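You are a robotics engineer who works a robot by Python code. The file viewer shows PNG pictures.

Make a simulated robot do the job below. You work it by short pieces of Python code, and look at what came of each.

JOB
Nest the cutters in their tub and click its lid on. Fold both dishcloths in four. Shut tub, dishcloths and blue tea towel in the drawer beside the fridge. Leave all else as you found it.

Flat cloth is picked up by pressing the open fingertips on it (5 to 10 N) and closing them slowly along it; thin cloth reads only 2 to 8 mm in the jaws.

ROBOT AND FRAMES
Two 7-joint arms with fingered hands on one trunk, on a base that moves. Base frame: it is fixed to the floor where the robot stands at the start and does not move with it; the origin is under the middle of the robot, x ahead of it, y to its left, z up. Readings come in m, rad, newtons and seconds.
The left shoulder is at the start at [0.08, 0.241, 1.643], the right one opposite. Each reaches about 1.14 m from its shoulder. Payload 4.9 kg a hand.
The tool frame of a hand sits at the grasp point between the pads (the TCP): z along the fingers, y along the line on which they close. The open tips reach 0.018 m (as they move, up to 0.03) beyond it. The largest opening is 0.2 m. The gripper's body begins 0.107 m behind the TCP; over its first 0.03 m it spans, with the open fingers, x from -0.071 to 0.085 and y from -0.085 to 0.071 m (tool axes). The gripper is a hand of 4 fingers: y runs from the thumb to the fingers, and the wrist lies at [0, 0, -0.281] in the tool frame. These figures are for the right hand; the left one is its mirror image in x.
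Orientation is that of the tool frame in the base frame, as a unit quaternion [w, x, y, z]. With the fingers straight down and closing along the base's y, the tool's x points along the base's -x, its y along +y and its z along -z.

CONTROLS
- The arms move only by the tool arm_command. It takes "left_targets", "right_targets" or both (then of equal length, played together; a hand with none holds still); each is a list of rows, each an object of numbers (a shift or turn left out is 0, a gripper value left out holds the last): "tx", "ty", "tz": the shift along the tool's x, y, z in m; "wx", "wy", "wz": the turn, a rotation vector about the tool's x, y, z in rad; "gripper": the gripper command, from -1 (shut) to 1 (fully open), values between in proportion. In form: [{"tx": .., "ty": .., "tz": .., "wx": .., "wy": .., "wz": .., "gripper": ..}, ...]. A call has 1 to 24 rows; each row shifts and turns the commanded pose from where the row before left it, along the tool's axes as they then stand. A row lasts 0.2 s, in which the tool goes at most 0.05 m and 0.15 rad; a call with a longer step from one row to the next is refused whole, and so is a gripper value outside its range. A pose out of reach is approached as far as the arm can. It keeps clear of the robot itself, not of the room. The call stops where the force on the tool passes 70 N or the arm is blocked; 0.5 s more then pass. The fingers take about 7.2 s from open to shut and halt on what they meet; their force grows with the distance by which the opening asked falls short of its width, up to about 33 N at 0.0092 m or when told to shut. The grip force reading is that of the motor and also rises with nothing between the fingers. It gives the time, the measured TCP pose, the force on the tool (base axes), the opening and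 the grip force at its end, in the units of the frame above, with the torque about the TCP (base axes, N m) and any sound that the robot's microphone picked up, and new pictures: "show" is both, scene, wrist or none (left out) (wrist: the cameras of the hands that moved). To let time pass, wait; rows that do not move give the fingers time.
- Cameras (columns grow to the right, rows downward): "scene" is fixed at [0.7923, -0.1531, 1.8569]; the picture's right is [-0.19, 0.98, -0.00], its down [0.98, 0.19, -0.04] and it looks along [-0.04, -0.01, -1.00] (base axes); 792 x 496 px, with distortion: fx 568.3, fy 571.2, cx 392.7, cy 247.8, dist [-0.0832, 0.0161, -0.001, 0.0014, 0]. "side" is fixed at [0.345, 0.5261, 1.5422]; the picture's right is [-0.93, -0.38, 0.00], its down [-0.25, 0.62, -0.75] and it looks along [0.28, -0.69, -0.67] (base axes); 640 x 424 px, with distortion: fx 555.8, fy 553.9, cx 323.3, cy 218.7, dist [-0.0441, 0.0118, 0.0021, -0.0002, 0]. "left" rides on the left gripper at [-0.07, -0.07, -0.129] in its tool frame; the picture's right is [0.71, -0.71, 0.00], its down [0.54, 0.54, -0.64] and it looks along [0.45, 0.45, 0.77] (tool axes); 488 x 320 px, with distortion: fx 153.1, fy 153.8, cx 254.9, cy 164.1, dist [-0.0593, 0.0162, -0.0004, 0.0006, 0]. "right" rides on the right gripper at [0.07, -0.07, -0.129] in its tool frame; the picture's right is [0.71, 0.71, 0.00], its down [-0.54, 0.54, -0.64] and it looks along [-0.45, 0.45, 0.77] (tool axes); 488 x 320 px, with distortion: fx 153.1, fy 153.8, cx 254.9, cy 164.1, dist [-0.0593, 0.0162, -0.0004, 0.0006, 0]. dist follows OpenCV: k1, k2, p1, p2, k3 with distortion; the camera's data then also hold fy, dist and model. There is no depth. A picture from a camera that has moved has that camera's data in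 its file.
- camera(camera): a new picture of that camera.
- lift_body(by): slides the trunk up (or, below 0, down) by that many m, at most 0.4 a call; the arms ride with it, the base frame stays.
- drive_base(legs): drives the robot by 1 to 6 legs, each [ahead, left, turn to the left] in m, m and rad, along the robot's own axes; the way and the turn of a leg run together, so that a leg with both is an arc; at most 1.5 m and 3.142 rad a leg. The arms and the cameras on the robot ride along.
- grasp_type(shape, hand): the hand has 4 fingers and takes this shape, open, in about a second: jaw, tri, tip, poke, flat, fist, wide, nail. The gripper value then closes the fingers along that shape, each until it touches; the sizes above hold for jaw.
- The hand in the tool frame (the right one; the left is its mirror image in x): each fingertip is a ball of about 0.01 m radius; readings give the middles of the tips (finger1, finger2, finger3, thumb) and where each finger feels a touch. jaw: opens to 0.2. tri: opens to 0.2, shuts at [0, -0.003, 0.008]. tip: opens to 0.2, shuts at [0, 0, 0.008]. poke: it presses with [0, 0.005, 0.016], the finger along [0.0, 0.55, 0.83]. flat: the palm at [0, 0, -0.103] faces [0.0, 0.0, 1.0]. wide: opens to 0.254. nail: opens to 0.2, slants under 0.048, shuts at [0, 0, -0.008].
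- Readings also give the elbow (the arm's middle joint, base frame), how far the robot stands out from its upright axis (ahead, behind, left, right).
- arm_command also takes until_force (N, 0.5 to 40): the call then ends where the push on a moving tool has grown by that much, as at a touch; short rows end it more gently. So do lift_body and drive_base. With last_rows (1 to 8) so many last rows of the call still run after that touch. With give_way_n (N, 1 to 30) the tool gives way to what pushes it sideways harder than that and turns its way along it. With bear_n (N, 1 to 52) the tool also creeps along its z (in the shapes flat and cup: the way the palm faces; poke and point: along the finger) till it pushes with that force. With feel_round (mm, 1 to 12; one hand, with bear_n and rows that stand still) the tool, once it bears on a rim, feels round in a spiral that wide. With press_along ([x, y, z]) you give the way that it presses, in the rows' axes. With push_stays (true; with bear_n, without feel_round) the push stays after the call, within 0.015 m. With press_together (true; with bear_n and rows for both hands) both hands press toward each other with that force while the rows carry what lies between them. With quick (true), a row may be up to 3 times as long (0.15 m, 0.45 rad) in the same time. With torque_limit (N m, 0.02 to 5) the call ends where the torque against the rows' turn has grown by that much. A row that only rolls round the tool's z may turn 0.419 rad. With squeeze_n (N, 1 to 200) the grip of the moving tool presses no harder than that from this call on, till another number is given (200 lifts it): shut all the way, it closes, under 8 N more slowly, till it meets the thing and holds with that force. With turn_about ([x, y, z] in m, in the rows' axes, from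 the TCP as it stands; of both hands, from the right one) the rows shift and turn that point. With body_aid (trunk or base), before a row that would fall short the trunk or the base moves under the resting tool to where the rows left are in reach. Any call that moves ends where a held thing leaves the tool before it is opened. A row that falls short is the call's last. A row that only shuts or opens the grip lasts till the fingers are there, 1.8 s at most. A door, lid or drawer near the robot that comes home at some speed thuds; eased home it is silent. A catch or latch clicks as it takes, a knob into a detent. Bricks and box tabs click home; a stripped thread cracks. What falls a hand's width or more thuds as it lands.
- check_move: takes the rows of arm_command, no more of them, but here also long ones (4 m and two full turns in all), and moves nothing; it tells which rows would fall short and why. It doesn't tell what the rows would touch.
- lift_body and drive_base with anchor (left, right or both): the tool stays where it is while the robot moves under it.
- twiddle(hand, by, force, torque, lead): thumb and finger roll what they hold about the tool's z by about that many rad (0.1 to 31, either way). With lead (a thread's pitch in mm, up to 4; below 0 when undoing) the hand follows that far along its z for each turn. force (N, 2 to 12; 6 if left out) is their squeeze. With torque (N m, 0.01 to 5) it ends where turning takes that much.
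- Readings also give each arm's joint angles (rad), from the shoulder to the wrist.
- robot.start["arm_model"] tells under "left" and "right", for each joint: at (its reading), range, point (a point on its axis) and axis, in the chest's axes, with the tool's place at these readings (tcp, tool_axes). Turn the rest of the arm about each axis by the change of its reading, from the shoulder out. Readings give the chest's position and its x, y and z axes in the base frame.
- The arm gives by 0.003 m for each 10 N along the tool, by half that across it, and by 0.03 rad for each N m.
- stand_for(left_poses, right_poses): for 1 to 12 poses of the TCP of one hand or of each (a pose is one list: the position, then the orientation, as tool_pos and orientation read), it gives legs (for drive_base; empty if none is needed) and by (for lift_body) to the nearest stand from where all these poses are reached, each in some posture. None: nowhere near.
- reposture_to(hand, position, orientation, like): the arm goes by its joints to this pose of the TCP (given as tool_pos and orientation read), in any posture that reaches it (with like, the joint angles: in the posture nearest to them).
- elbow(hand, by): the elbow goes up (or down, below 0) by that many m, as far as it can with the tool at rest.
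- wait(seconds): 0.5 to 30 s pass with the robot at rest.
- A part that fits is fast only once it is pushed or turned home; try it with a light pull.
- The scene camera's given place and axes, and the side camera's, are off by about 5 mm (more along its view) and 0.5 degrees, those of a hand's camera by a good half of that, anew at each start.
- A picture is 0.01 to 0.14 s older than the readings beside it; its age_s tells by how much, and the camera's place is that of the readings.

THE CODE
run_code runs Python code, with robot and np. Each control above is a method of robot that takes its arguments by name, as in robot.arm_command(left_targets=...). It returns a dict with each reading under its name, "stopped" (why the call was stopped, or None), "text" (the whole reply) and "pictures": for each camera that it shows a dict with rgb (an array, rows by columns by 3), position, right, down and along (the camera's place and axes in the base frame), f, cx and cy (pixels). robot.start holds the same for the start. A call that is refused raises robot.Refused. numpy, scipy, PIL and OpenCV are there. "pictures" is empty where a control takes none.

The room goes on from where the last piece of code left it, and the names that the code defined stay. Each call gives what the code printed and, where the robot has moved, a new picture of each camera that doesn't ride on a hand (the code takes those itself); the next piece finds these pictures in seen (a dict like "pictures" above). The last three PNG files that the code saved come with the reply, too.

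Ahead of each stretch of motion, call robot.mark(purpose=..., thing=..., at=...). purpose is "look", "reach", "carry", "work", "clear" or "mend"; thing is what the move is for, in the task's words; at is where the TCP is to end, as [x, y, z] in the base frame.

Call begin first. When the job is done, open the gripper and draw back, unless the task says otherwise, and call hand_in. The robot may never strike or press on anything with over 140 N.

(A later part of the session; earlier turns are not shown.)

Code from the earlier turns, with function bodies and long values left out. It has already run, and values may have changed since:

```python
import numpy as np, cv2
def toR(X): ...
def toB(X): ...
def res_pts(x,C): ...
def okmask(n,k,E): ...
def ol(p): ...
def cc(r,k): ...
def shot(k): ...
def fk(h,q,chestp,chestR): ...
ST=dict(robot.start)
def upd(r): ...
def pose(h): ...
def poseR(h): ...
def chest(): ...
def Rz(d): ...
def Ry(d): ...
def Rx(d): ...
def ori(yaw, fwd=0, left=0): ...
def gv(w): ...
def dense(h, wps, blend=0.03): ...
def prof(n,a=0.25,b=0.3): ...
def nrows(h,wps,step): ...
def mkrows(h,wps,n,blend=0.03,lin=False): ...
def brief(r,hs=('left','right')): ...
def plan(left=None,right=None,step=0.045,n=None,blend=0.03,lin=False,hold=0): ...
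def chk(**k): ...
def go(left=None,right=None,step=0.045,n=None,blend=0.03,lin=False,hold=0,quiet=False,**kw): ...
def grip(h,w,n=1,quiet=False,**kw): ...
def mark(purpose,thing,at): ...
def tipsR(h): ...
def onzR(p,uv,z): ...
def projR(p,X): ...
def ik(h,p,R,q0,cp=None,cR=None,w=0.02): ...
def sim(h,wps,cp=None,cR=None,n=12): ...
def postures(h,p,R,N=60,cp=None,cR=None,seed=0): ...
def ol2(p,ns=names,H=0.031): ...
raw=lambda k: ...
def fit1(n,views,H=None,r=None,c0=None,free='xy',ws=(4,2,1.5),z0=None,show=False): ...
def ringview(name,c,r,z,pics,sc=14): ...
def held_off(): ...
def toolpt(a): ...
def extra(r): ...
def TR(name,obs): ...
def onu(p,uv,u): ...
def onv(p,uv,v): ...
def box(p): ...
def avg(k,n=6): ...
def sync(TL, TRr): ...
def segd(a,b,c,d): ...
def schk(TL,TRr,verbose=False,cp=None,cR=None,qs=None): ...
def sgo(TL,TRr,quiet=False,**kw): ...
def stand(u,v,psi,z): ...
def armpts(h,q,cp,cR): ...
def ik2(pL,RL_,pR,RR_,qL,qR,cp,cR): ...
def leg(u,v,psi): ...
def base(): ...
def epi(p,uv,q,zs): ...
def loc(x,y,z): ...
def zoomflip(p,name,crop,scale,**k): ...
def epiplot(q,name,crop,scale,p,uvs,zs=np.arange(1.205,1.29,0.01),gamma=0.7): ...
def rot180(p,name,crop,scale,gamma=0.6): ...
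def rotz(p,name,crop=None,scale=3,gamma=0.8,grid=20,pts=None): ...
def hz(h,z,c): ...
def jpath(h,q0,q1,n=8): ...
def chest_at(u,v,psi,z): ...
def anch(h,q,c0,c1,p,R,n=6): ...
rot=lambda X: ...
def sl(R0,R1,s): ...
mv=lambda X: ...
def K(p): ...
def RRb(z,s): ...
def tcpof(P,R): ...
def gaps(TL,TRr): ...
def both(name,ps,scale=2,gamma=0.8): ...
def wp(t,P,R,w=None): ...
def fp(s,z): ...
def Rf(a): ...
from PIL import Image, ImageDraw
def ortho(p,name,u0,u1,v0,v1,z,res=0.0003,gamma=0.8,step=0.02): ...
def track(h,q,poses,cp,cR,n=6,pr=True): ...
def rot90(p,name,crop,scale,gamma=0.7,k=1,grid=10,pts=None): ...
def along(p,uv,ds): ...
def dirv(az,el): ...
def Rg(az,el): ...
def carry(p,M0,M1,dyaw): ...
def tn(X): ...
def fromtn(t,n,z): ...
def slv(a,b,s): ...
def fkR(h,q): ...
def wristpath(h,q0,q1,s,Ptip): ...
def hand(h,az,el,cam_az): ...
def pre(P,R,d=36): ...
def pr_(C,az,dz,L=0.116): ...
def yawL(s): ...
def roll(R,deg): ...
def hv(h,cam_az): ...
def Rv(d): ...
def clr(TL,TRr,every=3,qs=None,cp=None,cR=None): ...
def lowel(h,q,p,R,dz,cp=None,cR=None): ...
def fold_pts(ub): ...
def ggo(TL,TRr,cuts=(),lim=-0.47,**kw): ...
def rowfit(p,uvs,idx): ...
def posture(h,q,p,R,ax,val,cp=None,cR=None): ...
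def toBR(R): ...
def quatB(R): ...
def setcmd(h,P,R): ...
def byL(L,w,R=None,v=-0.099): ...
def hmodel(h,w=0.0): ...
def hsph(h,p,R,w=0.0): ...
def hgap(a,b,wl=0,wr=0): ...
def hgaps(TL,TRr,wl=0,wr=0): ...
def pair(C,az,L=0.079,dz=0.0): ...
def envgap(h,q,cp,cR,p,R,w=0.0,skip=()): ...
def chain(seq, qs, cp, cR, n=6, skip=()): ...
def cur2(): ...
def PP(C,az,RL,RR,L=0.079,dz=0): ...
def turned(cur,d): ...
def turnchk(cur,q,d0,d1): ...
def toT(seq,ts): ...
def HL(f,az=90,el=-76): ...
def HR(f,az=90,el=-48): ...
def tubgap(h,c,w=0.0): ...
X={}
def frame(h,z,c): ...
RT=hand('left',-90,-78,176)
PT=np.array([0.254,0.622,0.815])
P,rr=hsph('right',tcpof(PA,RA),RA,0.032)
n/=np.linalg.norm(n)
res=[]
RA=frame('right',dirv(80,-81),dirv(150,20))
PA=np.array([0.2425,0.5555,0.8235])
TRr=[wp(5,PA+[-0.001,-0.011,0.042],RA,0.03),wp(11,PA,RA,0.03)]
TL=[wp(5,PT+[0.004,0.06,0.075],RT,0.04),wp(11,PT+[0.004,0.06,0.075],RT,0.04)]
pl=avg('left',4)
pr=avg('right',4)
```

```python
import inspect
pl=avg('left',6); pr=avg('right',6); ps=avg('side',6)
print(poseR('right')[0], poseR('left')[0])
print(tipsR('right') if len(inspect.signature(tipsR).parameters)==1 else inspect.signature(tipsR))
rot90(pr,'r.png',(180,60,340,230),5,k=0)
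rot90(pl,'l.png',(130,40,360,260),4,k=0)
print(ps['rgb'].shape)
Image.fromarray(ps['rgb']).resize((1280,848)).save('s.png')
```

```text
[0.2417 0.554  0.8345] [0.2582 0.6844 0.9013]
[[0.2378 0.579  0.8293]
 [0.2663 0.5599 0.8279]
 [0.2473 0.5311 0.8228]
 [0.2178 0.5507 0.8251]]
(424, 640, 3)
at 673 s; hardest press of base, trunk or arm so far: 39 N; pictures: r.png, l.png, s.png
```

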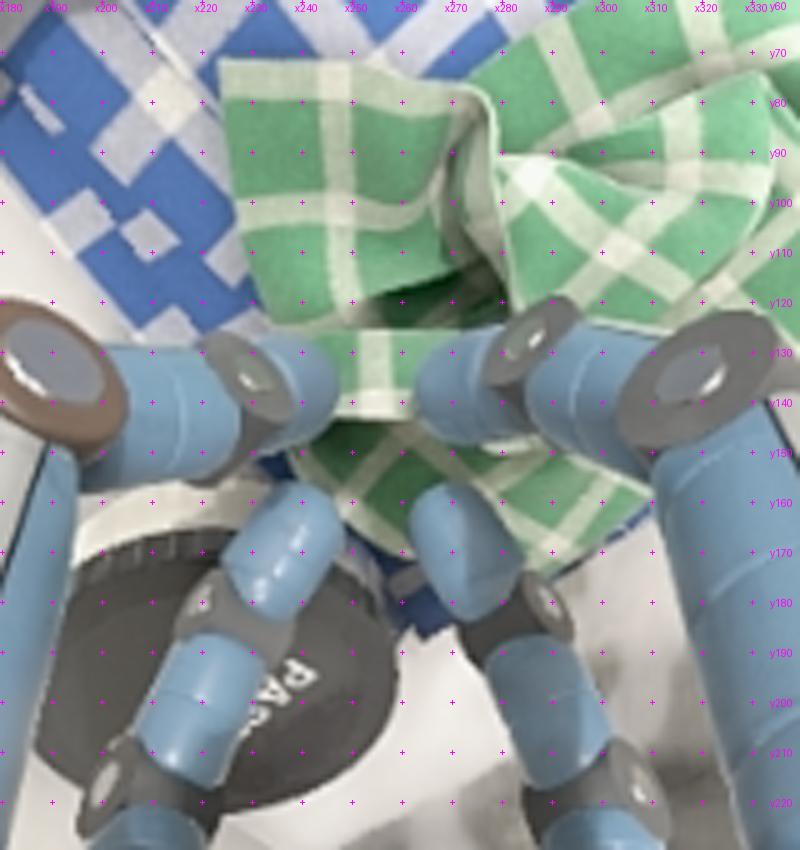

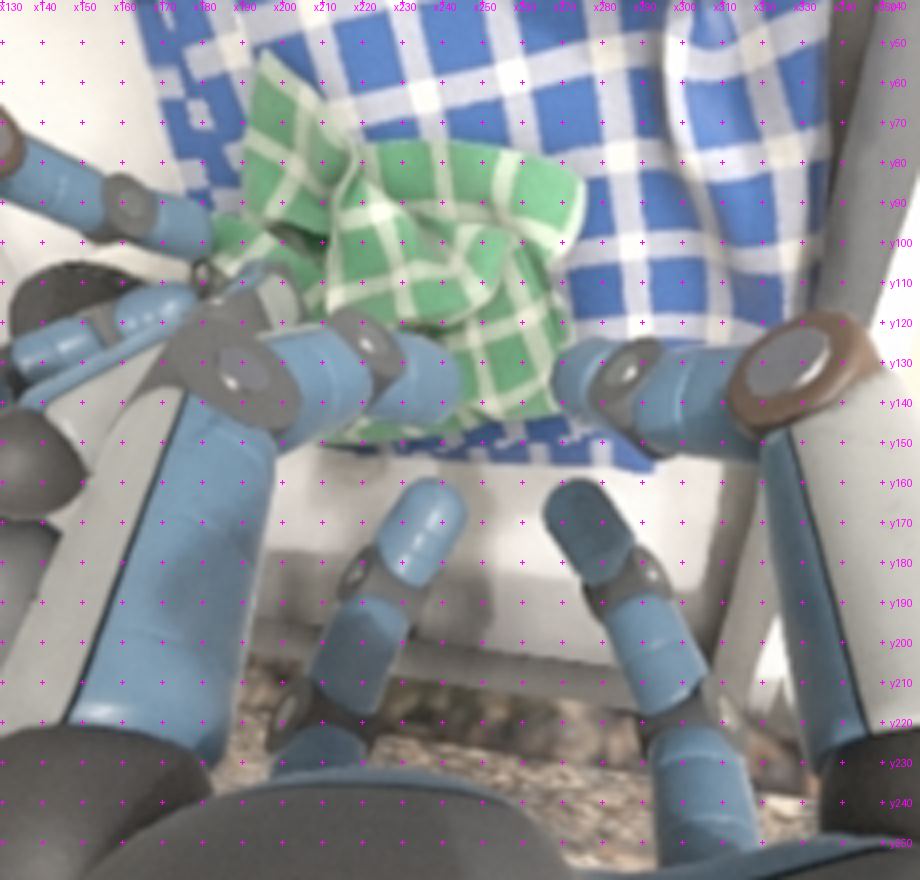

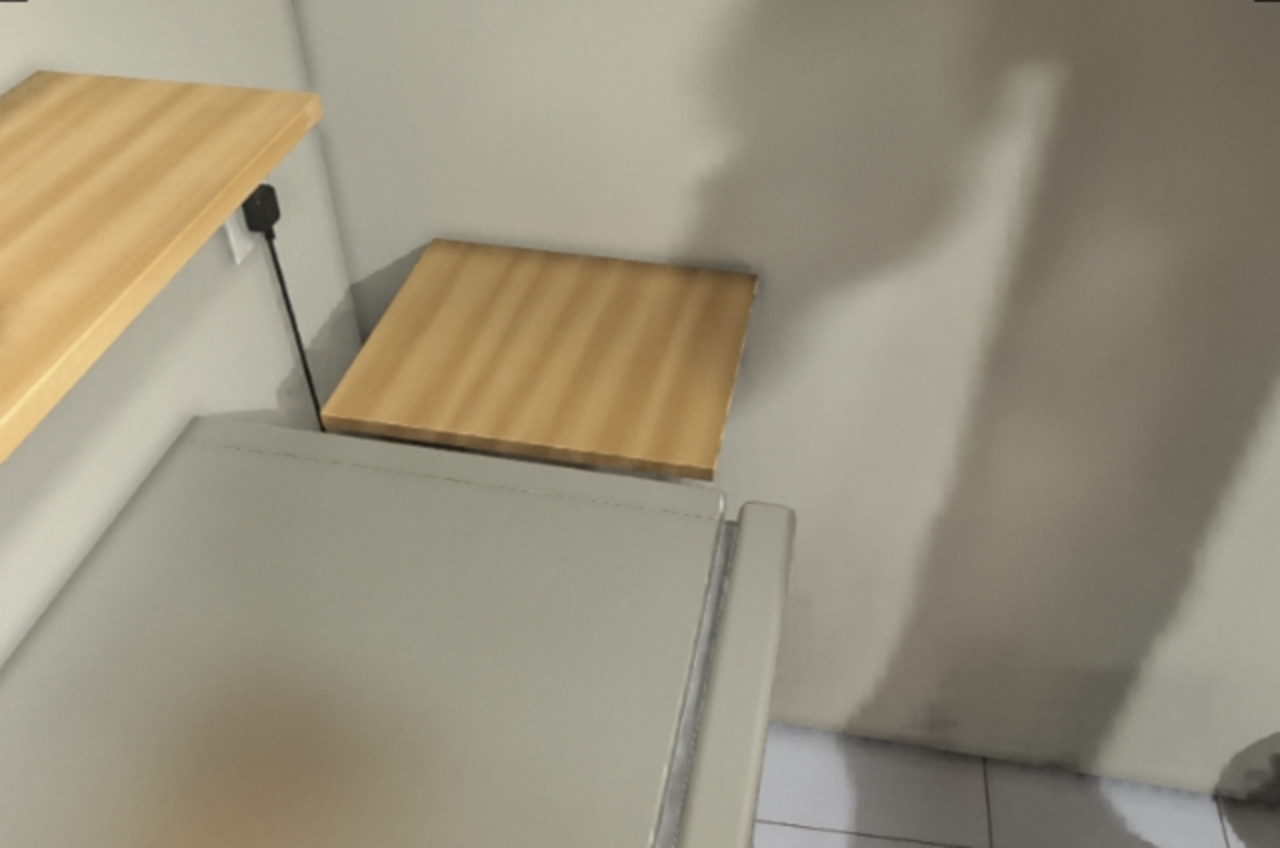

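```python
pl=avg('left',12); pr=avg('right',12)
tp=tipsR('right')
print([projR(pl,t) for t in tp]); print([projR(pr,t) for t in tp])
rot90(pl,'l.png',(160,70,230,130),14,k=0,pts=[projR(pl,t) for t in tp],grid=5)
rot90(pr,'r.png',(220,105,300,175),12,k=0,pts=[projR(pr,t) for t in tp],grid=5)
print(toR(pl['position']),toR(pr['position']))
for z in (0.79,0.80,0.81,0.82,0.83):
    a=onzR(pr,(254,140),z); b=onzR(pr,(254,126),z); c=onzR(pr,(254,143),z)
    print(z,np.round(a,4),np.round(projR(pl,a),1),np.round(b,4),np.round(projR(pl,b),1))
```

```text
[array([195.0413, 111.2668]), array([190.5673, 128.0827]), array([172.9402, 115.5709]), array([175.2953,  96.8785])]
[array([271.4231, 139.189 ]), array([268.7897, 165.3525]), array([238.7694, 165.2216]), array([237.1029, 138.3775])]
[0.1604 0.7163 1.0245] [0.1566 0.5867 0.9657]
0.79 [0.2481 0.5577 0.79  ] [197.3 108.3] [0.2322 0.5681 0.79  ] [200.   98.8]
0.8 [0.2429 0.5593 0.8   ] [194.3 107.4] [0.2279 0.5691 0.8   ] [196.9  98. ]
0.81 [0.2377 0.561  0.81  ] [191.1 106.5] [0.2236 0.5702 0.81  ] [193.4  97.3]
0.82 [0.2325 0.5626 0.82  ] [187.6 105.5] [0.2193 0.5713 0.82  ] [189.7  96.4]
0.83 [0.2273 0.5643 0.83  ] [183.7 104.4] [0.215  0.5723 0.83  ] [185.6  95.5]
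at 673 s; hardest press of base, trunk or arm so far: 39 N; pictures: l.png, r.png
```

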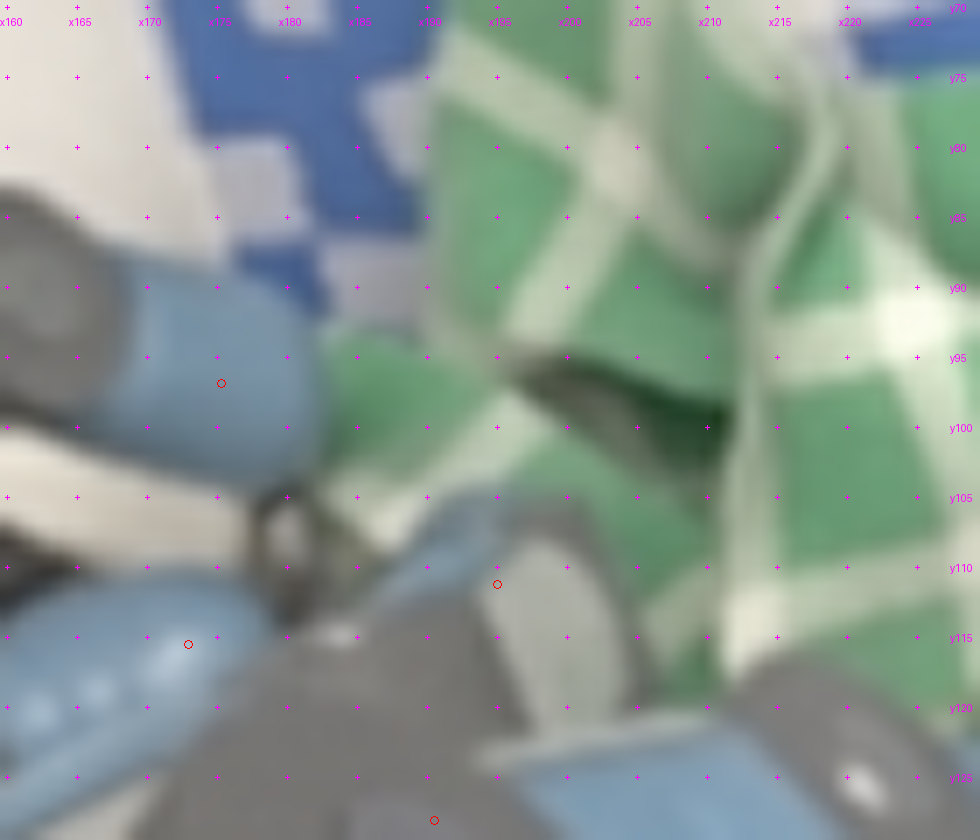

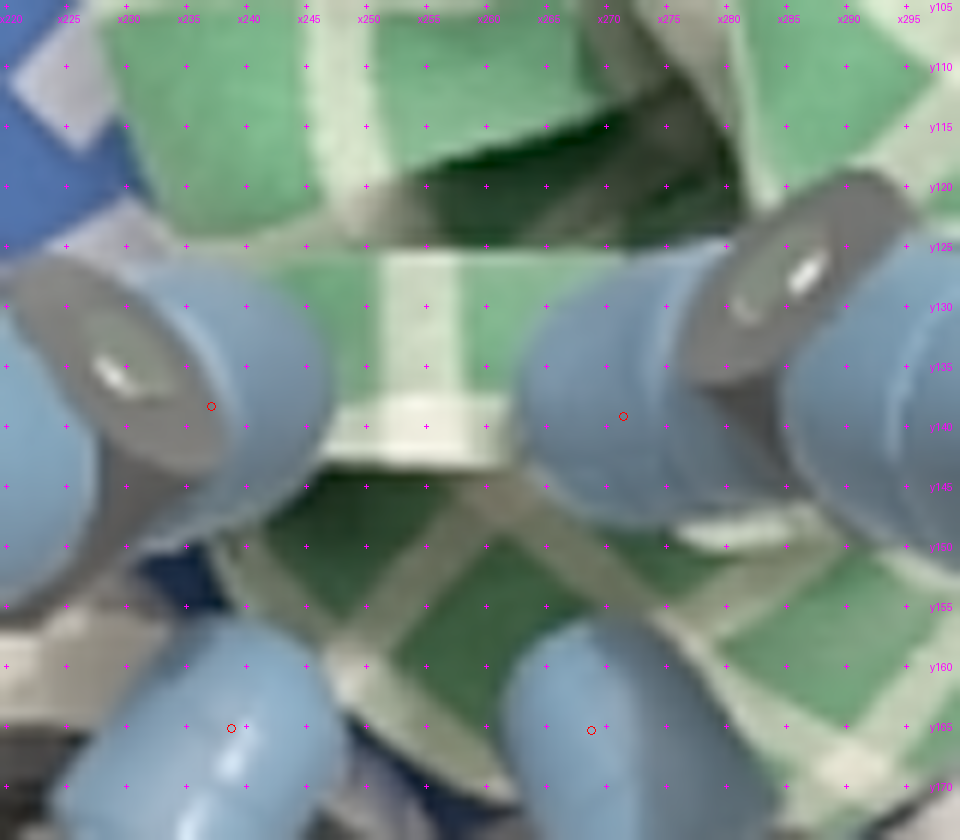

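```python
P,R=poseR('right')
mark('mend','green dishcloth',P+0.011*dirv(150,0))
P1=P+0.011*dirv(150,0)+np.array([0,0,0.003])
```

```text
at 673 s; hardest press of base, trunk or arm so far: 39 N; pictures: none, as the robot has not moved
```

```python
r=ggo(None,[(2,P1,RA,0.034)])
pl=avg('left',8); pr=avg('right',8)
tp=tipsR('right'); print(tp)
rot90(pl,'l.png',(160,60,240,130),12,k=0,pts=[projR(pl,t) for t in tp],grid=5)
rot90(pr,'r.png',(210,105,310,185),10,k=0,pts=[projR(pr,t) for t in tp],grid=5)
```

```text
t=674.3 stopped: None {}
  right pos [0.2329 0.56   0.8379] F [-0.2 -1.4 -0.2] w 0.0336 gf 0.1 elb [0.064 0.128 1.111] {}
[[0.2281 0.5868 0.8341]
 [0.2589 0.5661 0.8311]
 [0.239  0.5352 0.8265]
 [0.2071 0.5558 0.8293]]
at 674 s; hardest press of base, trunk or arm so far: 39 N; pictures: scene, side, l.png, r.png
```

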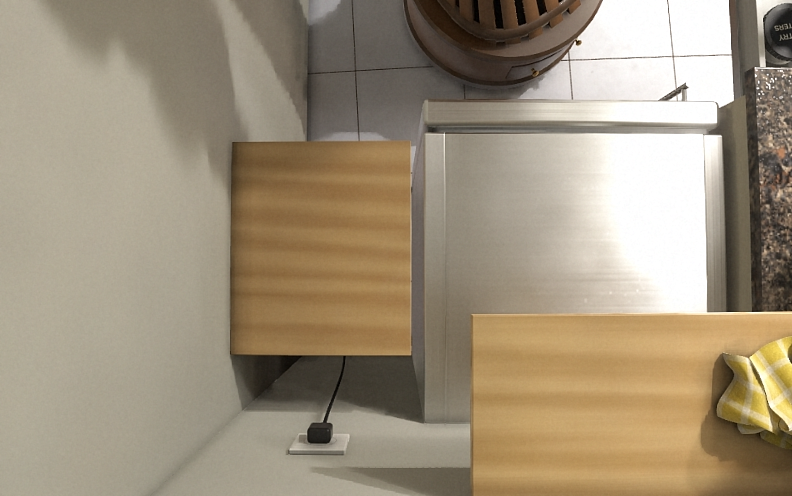

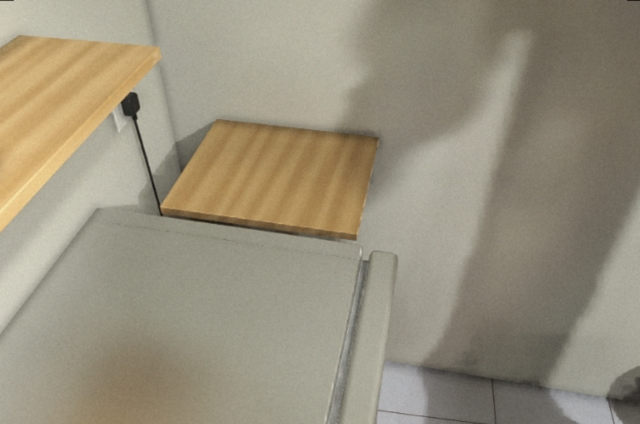

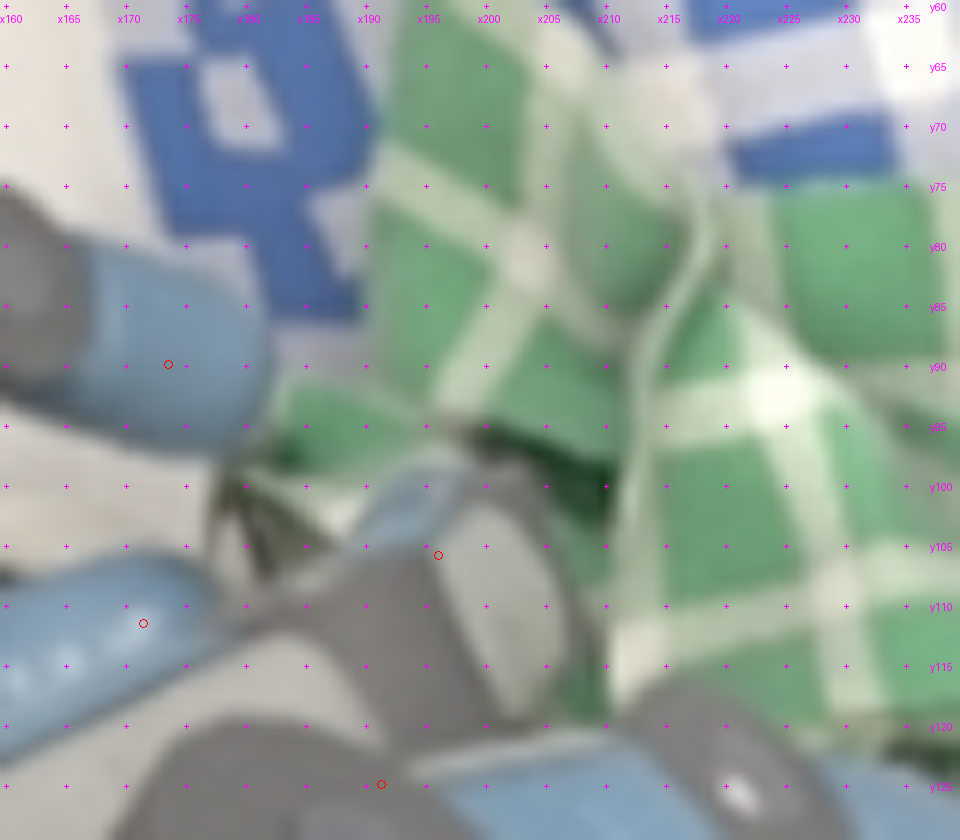

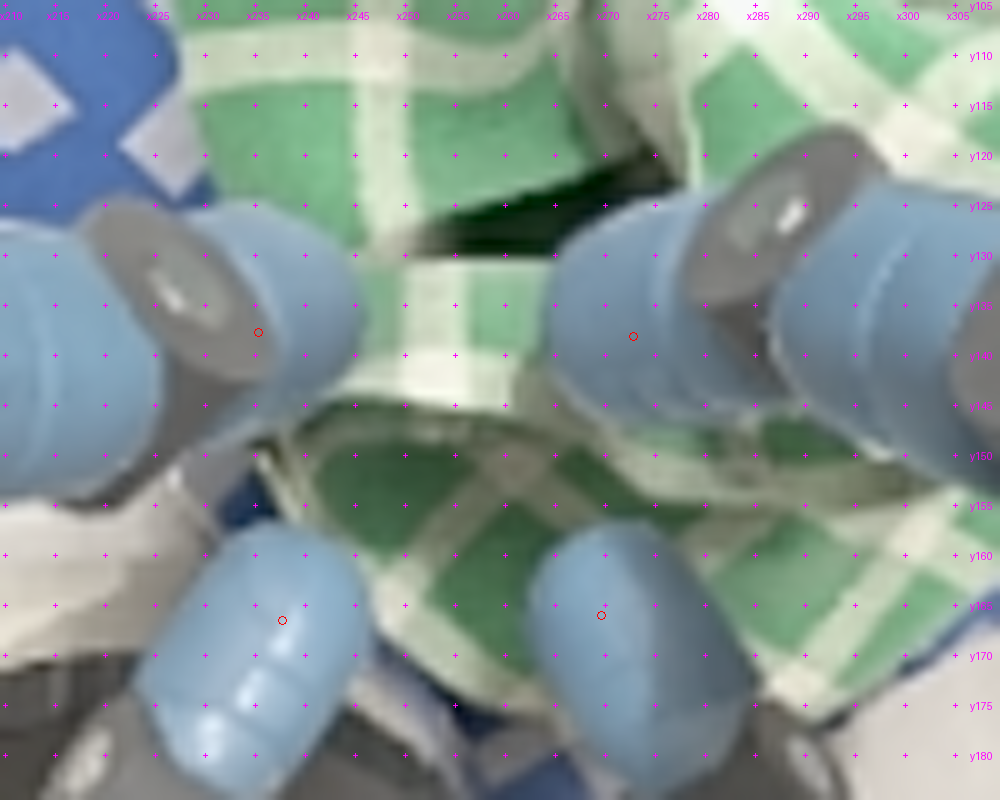

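```python
for z in (0.80,0.81,0.815,0.82,0.825,0.83):
    a=onzR(pr,(253,142),z); b=onzR(pr,(253,130.5),z)
    print(z,np.round(a,4),np.round(projR(pl,a),1),np.round(b,4),np.round(projR(pl,b),1))
rot90(pr,'r.png',(190,50,380,220),5,k=0)
rot90(pl,'l.png',(160,40,300,160),7,k=0)
```

```text
0.8 [0.2371 0.5621 0.8   ] [194.7 103.9] [0.2243 0.5706 0.8   ] [196.9  95.7]
0.81 [0.2319 0.5639 0.81  ] [191.5 102.8] [0.2199 0.5719 0.81  ] [193.6  94.7]
0.815 [0.2293 0.5648 0.815 ] [189.8 102.3] [0.2176 0.5725 0.815 ] [191.8  94.2]
0.82 [0.2267 0.5657 0.82  ] [188.  101.7] [0.2154 0.5732 0.82  ] [189.9  93.6]
0.825 [0.2242 0.5666 0.825 ] [186.1 101. ] [0.2132 0.5738 0.825 ] [187.9  93. ]
0.83 [0.2216 0.5675 0.83  ] [184.2 100.4] [0.211  0.5745 0.83  ] [185.9  92.4]
at 674 s; hardest press of base, trunk or arm so far: 39 N; pictures: r.png, l.png
```

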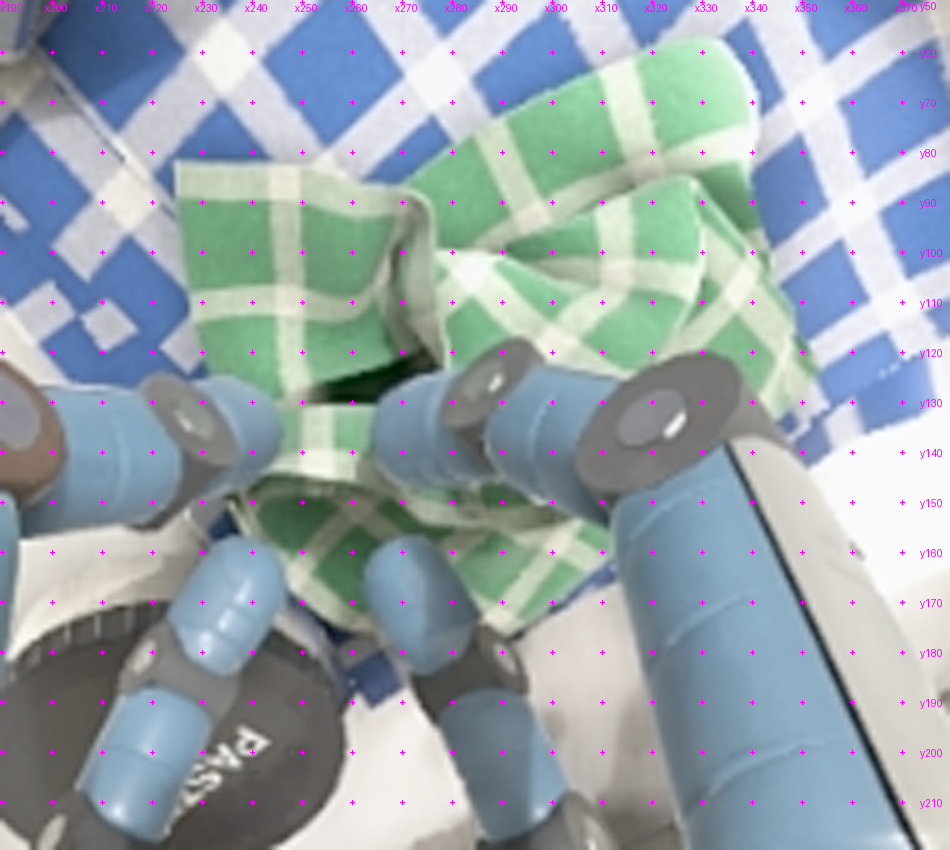

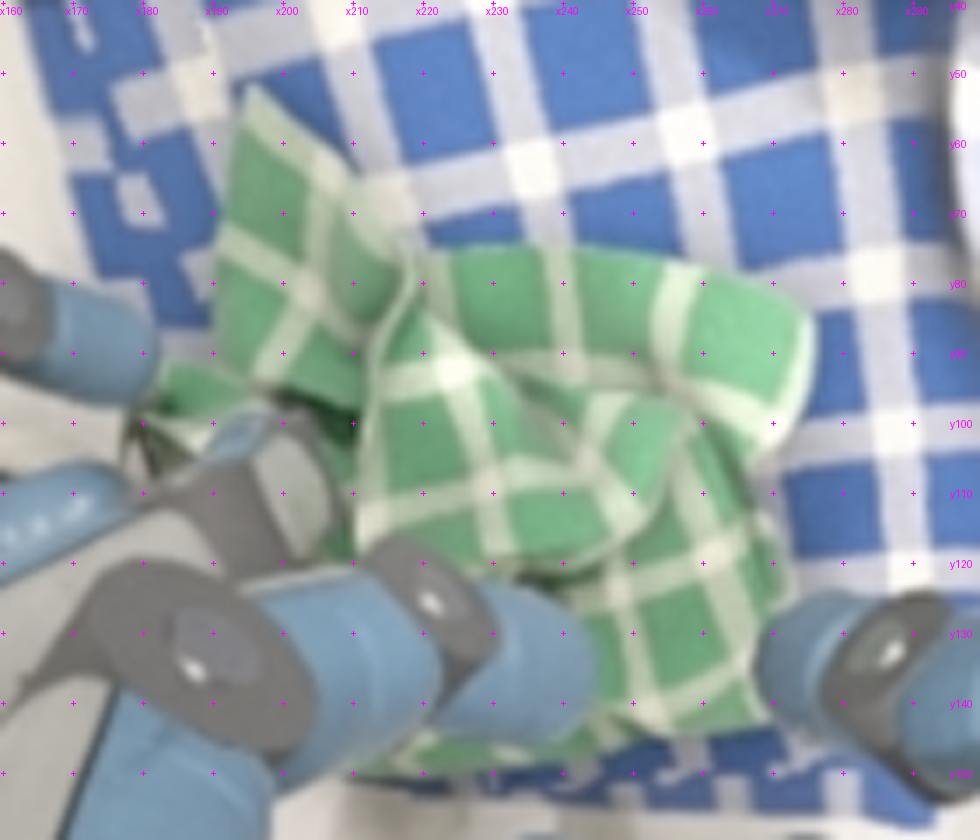

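```python
RT2=frame('left',[-np.tan(np.radians(20)),-np.tan(np.radians(8)),-1],dirv(178,0))
RT3=frame('left',[np.tan(np.radians(5)),-np.tan(np.radians(18)),-1],dirv(95,0))
RAway=frame('right',dirv(80,-62),dirv(158,20))
PT=np.array([0.256,0.622,0.813])
TRr=[(3,(0.207,0.556,0.828),RA,0.034),(5,(0.185,0.545,0.832),sl(RA,RAway,0.15)),(10,(0.175,0.485,0.905),RAway)]
TL=[(4,None,None),(10,tcpof(PT,RT2)-0.055*RT2[:,2]+np.array([0,0.012,0]),RT2,0.04)]
schk(TL,TRr); print(hgaps(TL,TRr,0.04,0.034)); q=clr(TL,TRr,2)
cp,cR=chest()
endR=(np.array(TRr[-1][1]),RAway)
for P_,R_ in ((PT,RT2),((0.245,0.65,0.845),sl(RT2,RT3,0.5)),((0.21,0.685,0.815),RT3)):
    p_=tcpof(P_,R_); q['left'],e,el=ik('left',p_,R_,q['left'])
    print(q['left'].round(2),round(e,3),envgap('left',q['left'],cp,cR,p_,R_,0.04 if P_ is PT else 0.0),round(hgap((p_,R_),endR,0.04,0.034),3))
print(envgap('right',q['right'],cp,cR,*endR,0.034))
print(ST['left_joint angles'])
```

```text
left 10 max step 0.013 0.086
right 10 max step 0.026 0.077
min hand gap 0.155
['every row is in reach']
[0.023, 0.025, 0.029, 0.04, 0.053, 0.065, 0.073, 0.085, 0.095, 0.097]
2  l [ 0.9  1.1 -1.6  1.3  1.3 -1.4 -1. ] e0.00 el [-0.14  0.66  1.26] wr [0.26 0.74 1.18] cam 0.50 | r [-1.1  0.5  0.5  1.2 -0.2 -1.5  1. ] e0.00 el [0.06 0.13 1.11] wr [0.21 0.51 1.11] |
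4  l [ 0.9  1.1 -1.6  1.3  1.3 -1.4 -1. ] e0.00 el [-0.14  0.66  1.26] wr [0.26 0.74 1.18] cam 0.50 | r [-1.1  0.5  0.5  1.3 -0.2 -1.5  1. ] e0.00 el [0.05 0.11 1.1 ] wr [0.19 0.5  1.11] |
6  l [ 0.8  1.1 -1.6  1.2  1.3 -1.5 -1. ] e0.00 el [-0.11  0.65  1.27] wr [0.29 0.73 1.17] cam 0.49 | r [-1.2  0.4  0.5  1.5 -0.1 -1.5  1. ] e0.00 el [0.04 0.07 1.08] wr [0.17 0.46 1.11] |
8  l [ 0.6  1.1 -1.6  1.1  1.3 -1.6 -0.9] e0.00 el [-0.05  0.63  1.27] wr [0.34 0.7  1.15] cam 0.47 | r [-1.2  0.2  0.5  1.7 -0.1 -1.5  1. ] e0.00 el [0.05 0.   1.05] wr [0.16 0.39 1.14] |
10  l [ 0.5  1.1 -1.6  1.   1.3 -1.6 -0.9] e0.00 el [-0.01  0.62  1.27] wr [0.37 0.68 1.14] cam 0.46 | r [-1.3  0.1  0.5  1.9 -0.  -1.5  1.1] e0.00 el [ 0.06 -0.03  1.04] wr [0.15 0.36 1.15] |
[ 0.53  1.03 -1.68  0.99  1.27 -1.56 -0.91] 0.0 ((0.029, 'counter'), array([-0.0225,  0.6053,  1.2481])) 0.074
[ 0.8   1.08 -1.75  1.31  1.26 -1.4  -1.6 ] 0.0 ((0.058, 'dside2'), array([-0.1188,  0.6535,  1.2613])) 0.086
[ 0.97  1.01 -1.72  1.23  1.4  -1.27 -2.62] 0.0 ((0.015, 'dside2'), array([-0.1824,  0.6484,  1.235 ])) 0.121
((0.059, 'dside'), array([ 0.0584, -0.0335,  1.0423]))
[0.876, 1.059, -1.609, 1.328, 1.283, -1.442, -1.004]
at 674 s; hardest press of base, trunk or arm so far: 39 N; pictures: scene, side
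```

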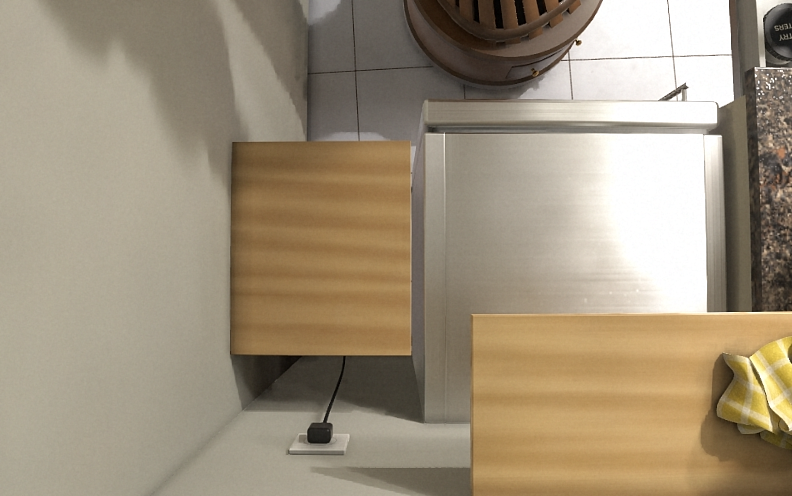

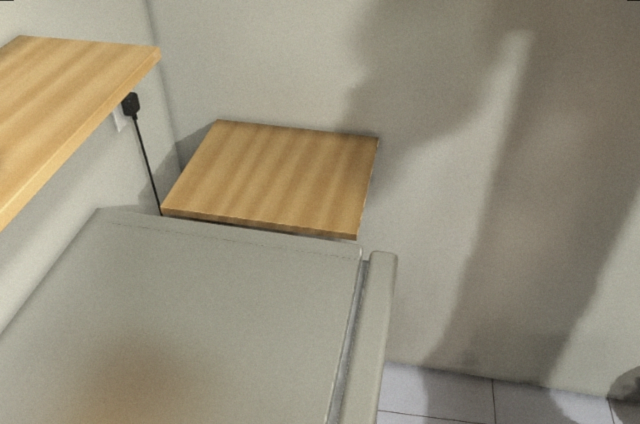

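```python
mark('mend','green dishcloth',TL[-1][1])
r=ggo(TL,TRr)
pl=avg('left',8); pr=avg('right',8)
rot90(pl,'l.png',(170,60,340,200),6,k=0,pts=[projR(pl,PT)])
rot90(pr,'r.png',(240,60,400,200),6,k=0,pts=[projR(pr,PT)])
```

```text
t=676.9 stopped: None {}
  left pos [0.2783 0.6423 0.8746] F [ 1.2 -0.8 -2.1] w 0.0405 gf 0.1 elb [-0.016  0.613  1.275] {}
  right pos [0.1743 0.4848 0.9049] F [-0.2 -0.8  0.4] w 0.0336 gf 0.2 elb [ 0.061 -0.038  1.042] {}
at 677 s; hardest press of base, trunk or arm so far: 39 N; pictures: scene, side, l.png, r.png
```

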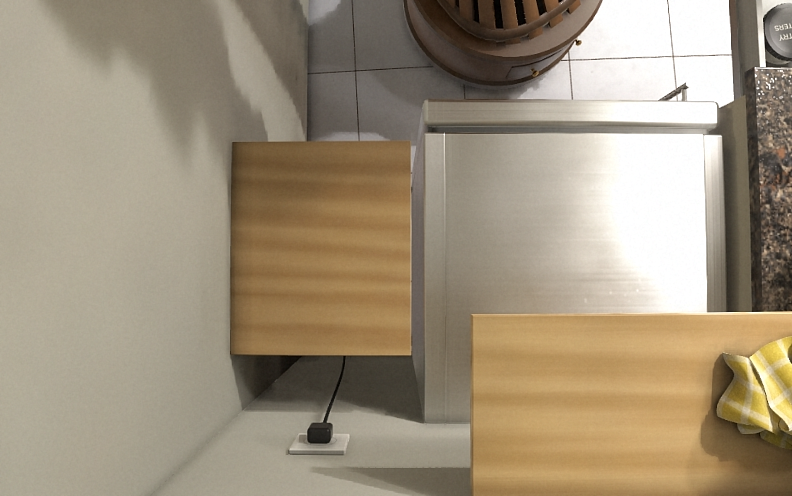

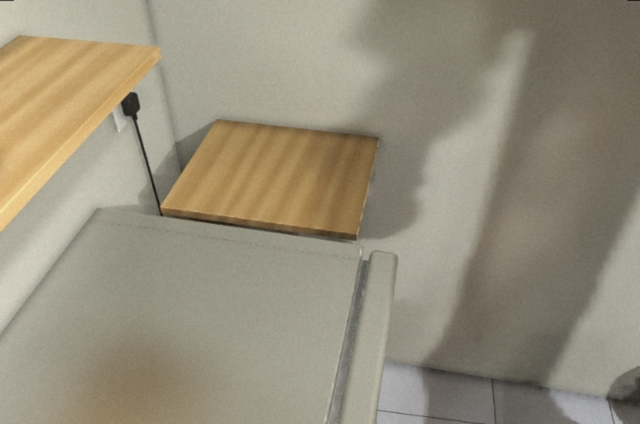

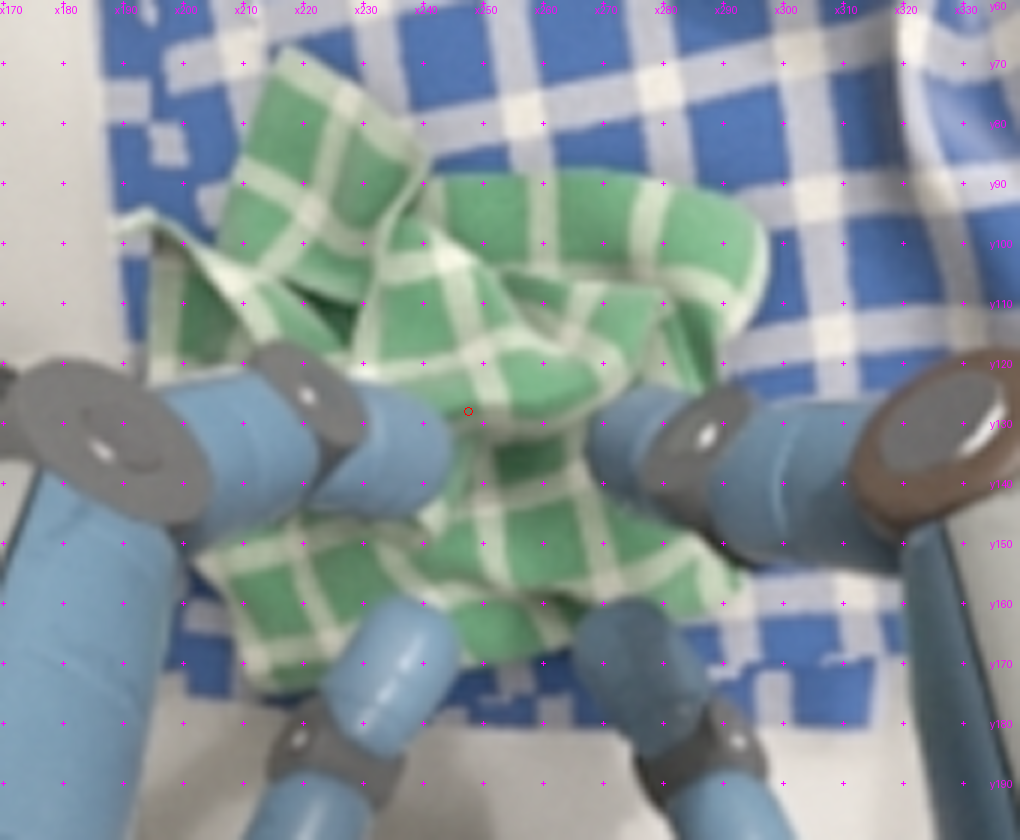

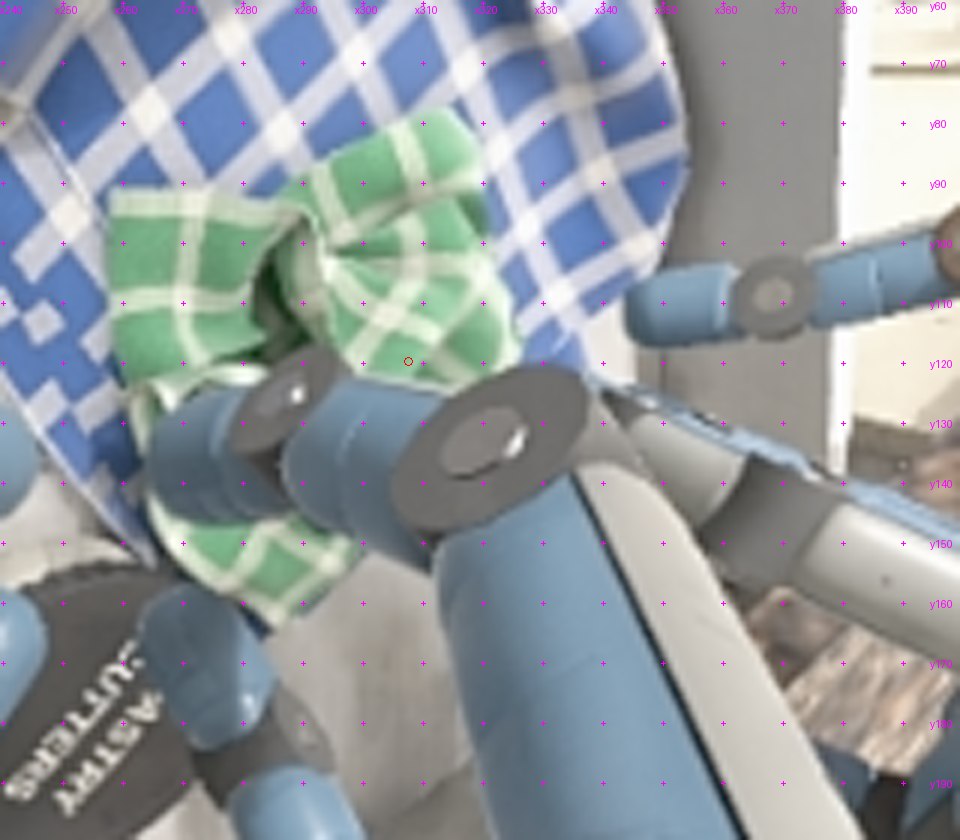

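```python
def tri(p1,a,p2,b):
    o1=toR(p1['position']); o2=toR(p2['position'])
    d1=np.array(onzR(p1,a,0.0))-o1; d2=np.array(onzR(p2,b,0.0))-o2; d1/=np.linalg.norm(d1); d2/=np.linalg.norm(d2)
    t=np.linalg.lstsq(np.c_[d1,-d2],o2-o1,rcond=None)[0]; A_=o1+t[0]*d1; B_=o2+t[1]*d2
    return ((A_+B_)/2).round(4), round(float(np.linalg.norm(A_-B_)),4)
for n,a,b in (('k6c1',(248.5,118),(304,111)),('k7c1',(244.5,102.5),(294,103.5)),('k5c1',(252,131),(313,120)),('k6c2',(264,115),(308,103.5)),('k5c2',(271,123),(320,106)),('D',(217,67),(257.5,91)),('k9c1',(222,95),(270.5,109.5)),('A',(189,97),(261,124)),('k1c0',(209,106),(276,121.5))):
    print(n,tri(pl,a,pr,b))
print(tipsR('left'))
```

```text
k6c1 (array([0.2412, 0.624 , 0.8064]), 0.0041)
k7c1 (array([0.2207, 0.6166, 0.7955]), 0.0029)
k5c1 (array([0.2596, 0.6289, 0.8191]), 0.0007)
k6c2 (array([0.239 , 0.6443, 0.7973]), 0.002)
k5c2 (array([0.249 , 0.6551, 0.815 ]), 0.0017)
D (array([0.1673, 0.5721, 0.7744]), 0.0025)
k9c1 (array([0.2079, 0.5772, 0.7783]), 0.0014)
A (array([0.2077, 0.538 , 0.8043]), 0.0074)
k1c0 (array([0.2225, 0.5657, 0.8026]), 0.0047)
[[0.2545 0.6214 0.8773]
 [0.2939 0.6182 0.863 ]
 [0.2963 0.6593 0.858 ]
 [0.2571 0.6638 0.871 ]]
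at 677 s; hardest press of base, trunk or arm so far: 39 N; pictures: none, as the robot has not moved
```

```python
PT=np.array([0.2565,0.624,0.811])
mark('mend','green dishcloth',tcpof(PT,RT2))
r=ggo([(5,tcpof(PT,RT2),RT2,0.04)],None)
pl=avg('left',8); pr=avg('right',8)
print(tipsR('left'))
rot90(pl,'l.png',(170,60,340,220),6,k=0)
rot90(pr,'r.png',(250,70,360,170),9,k=0)
```

```text
t=678.2 stopped: None {}
  left pos [0.2602 0.6258 0.8209] F [ 0.5 -0.9 -1. ] w 0.0405 gf 0.0 elb [-0.026  0.603  1.248] {}
[[0.2364 0.6048 0.8235]
 [0.276  0.6016 0.8095]
 [0.2783 0.6427 0.8044]
 [0.2391 0.6472 0.8171]]
at 678 s; hardest press of base, trunk or arm so far: 39 N; pictures: scene, side, l.png, r.png
```

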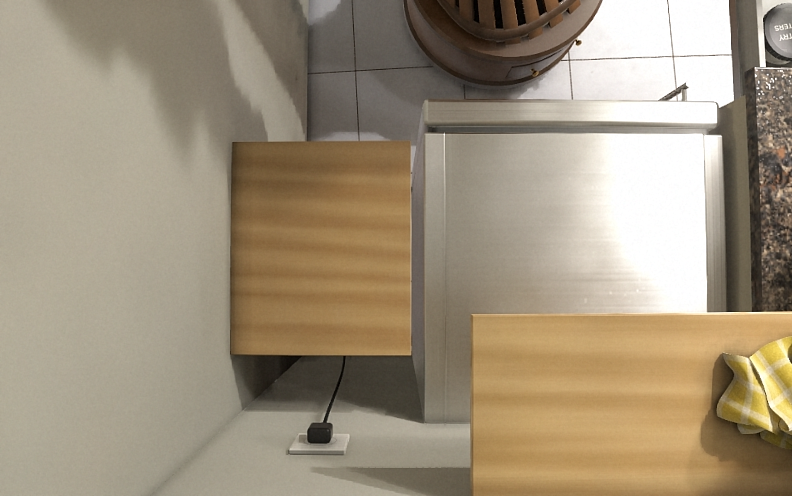

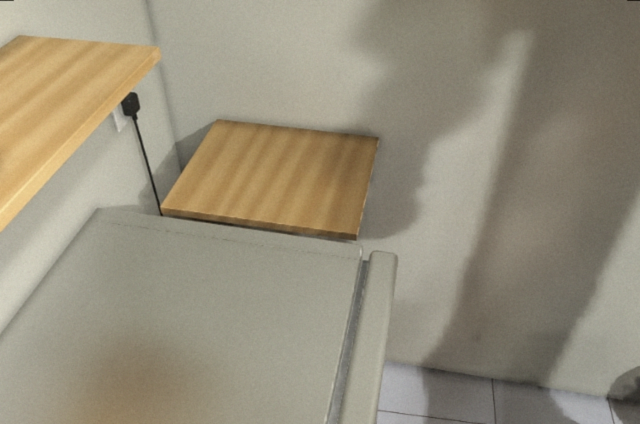

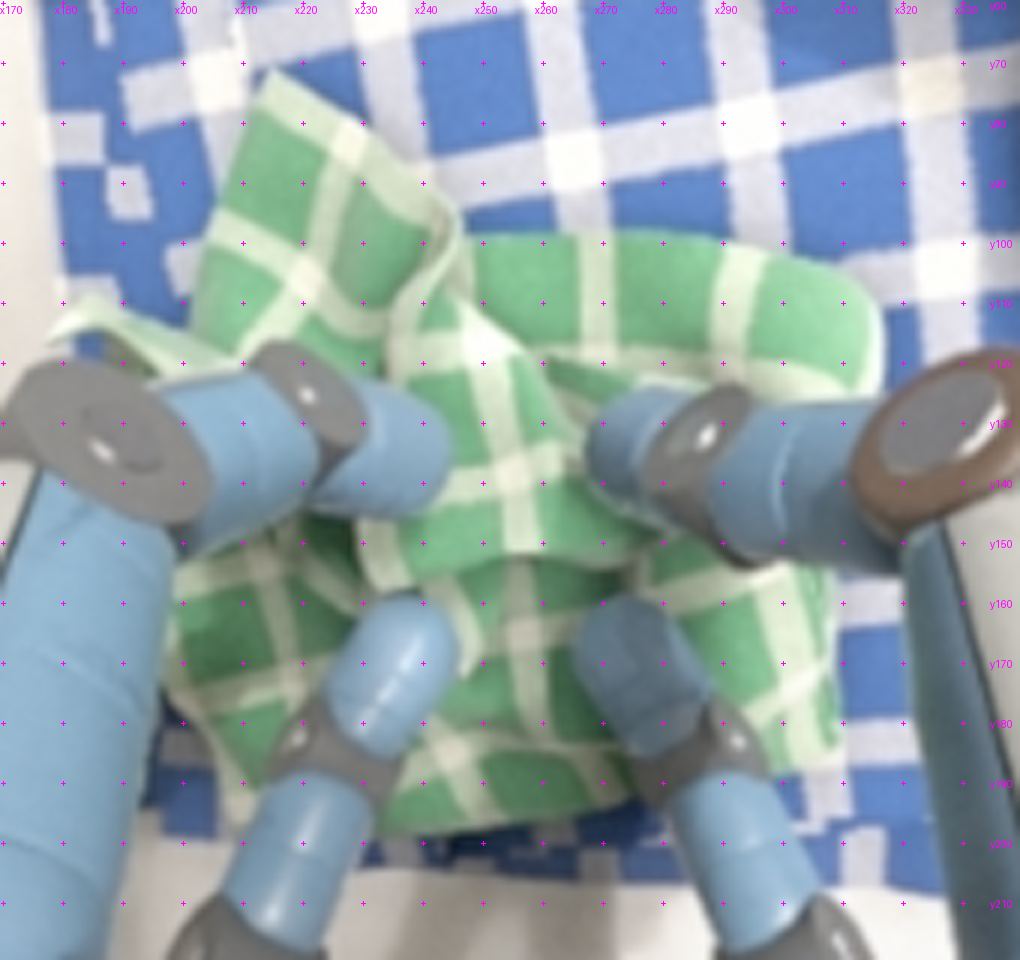

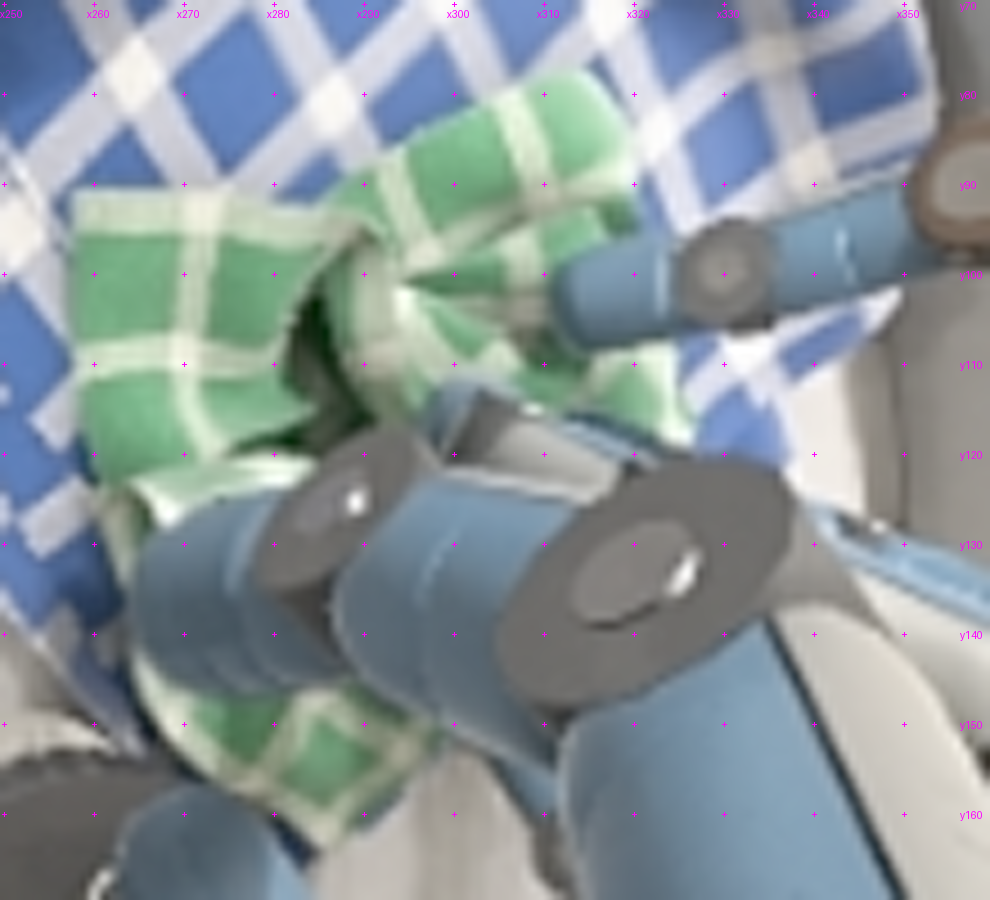

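```python
print(tri(pl,(255,139),pr,(305,110)))
for z in (0.795,0.80,0.805,0.81,0.815):
    print(z,np.round(onzR(pl,(256.5,151.5),z),4),np.round(onzR(pl,(234,157),z),4),np.round(onzR(pl,(255,139),z),4))
print(ST['left_touch'] if 'left_touch' in r else 'no touch', [l for l in r['text'].split('\n') if 'touch' in l])
```

```text
(array([0.2409, 0.6249, 0.809 ]), 0.0063)
0.795 [0.2616 0.6223 0.795 ] [0.269  0.5935 0.795 ] [0.2465 0.621  0.795 ]
0.8 [0.2602 0.623  0.8   ] [0.2673 0.595  0.8   ] [0.2455 0.6218 0.8   ]
0.805 [0.2588 0.6238 0.805 ] [0.2657 0.5966 0.805 ] [0.2445 0.6226 0.805 ]
0.81 [0.2574 0.6246 0.81  ] [0.2641 0.5982 0.81  ] [0.2435 0.6234 0.81  ]
0.815 [0.256  0.6253 0.815 ] [0.2625 0.5998 0.815 ] [0.2425 0.6242 0.815 ]
no touch []
at 678 s; hardest press of base, trunk or arm so far: 39 N; pictures: none, as the robot has not moved
```

```python
PT=np.array([0.2555,0.6225,0.805])
r=ggo([(2,tcpof(PT,RT2),RT2,0.04)],None)
r=upd(robot.arm_command(left_targets=[dict(gripper=-1)],squeeze_n=22)); brief(r,['left'])
pl=avg('left',8); pr=avg('right',8)
print(tipsR('left'))
rot90(pl,'l.png',(170,60,340,220),6,k=0)
rot90(pr,'r.png',(250,70,360,170),9,k=0)
```

```text
t=678.9 stopped: None {}
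  left pos [0.2591 0.6238 0.8156] F [ 1.2  0.8 -1.3] w 0.0405 gf 0.1 elb [-0.025  0.601  1.245] {}
t=681.5 stopped: None {}
  left pos [0.2592 0.6239 0.8157] F [ 1.3  0.9 -1.2] w 0.0 gf 21.8 elb [-0.025  0.601  1.245] {}
[[0.2479 0.6155 0.8082]
 [0.2612 0.6161 0.8026]
 [0.2661 0.6308 0.8017]
 [0.2481 0.6295 0.8045]]
at 682 s; hardest press of base, trunk or arm so far: 39 N; pictures: scene, side, l.png, r.png
```

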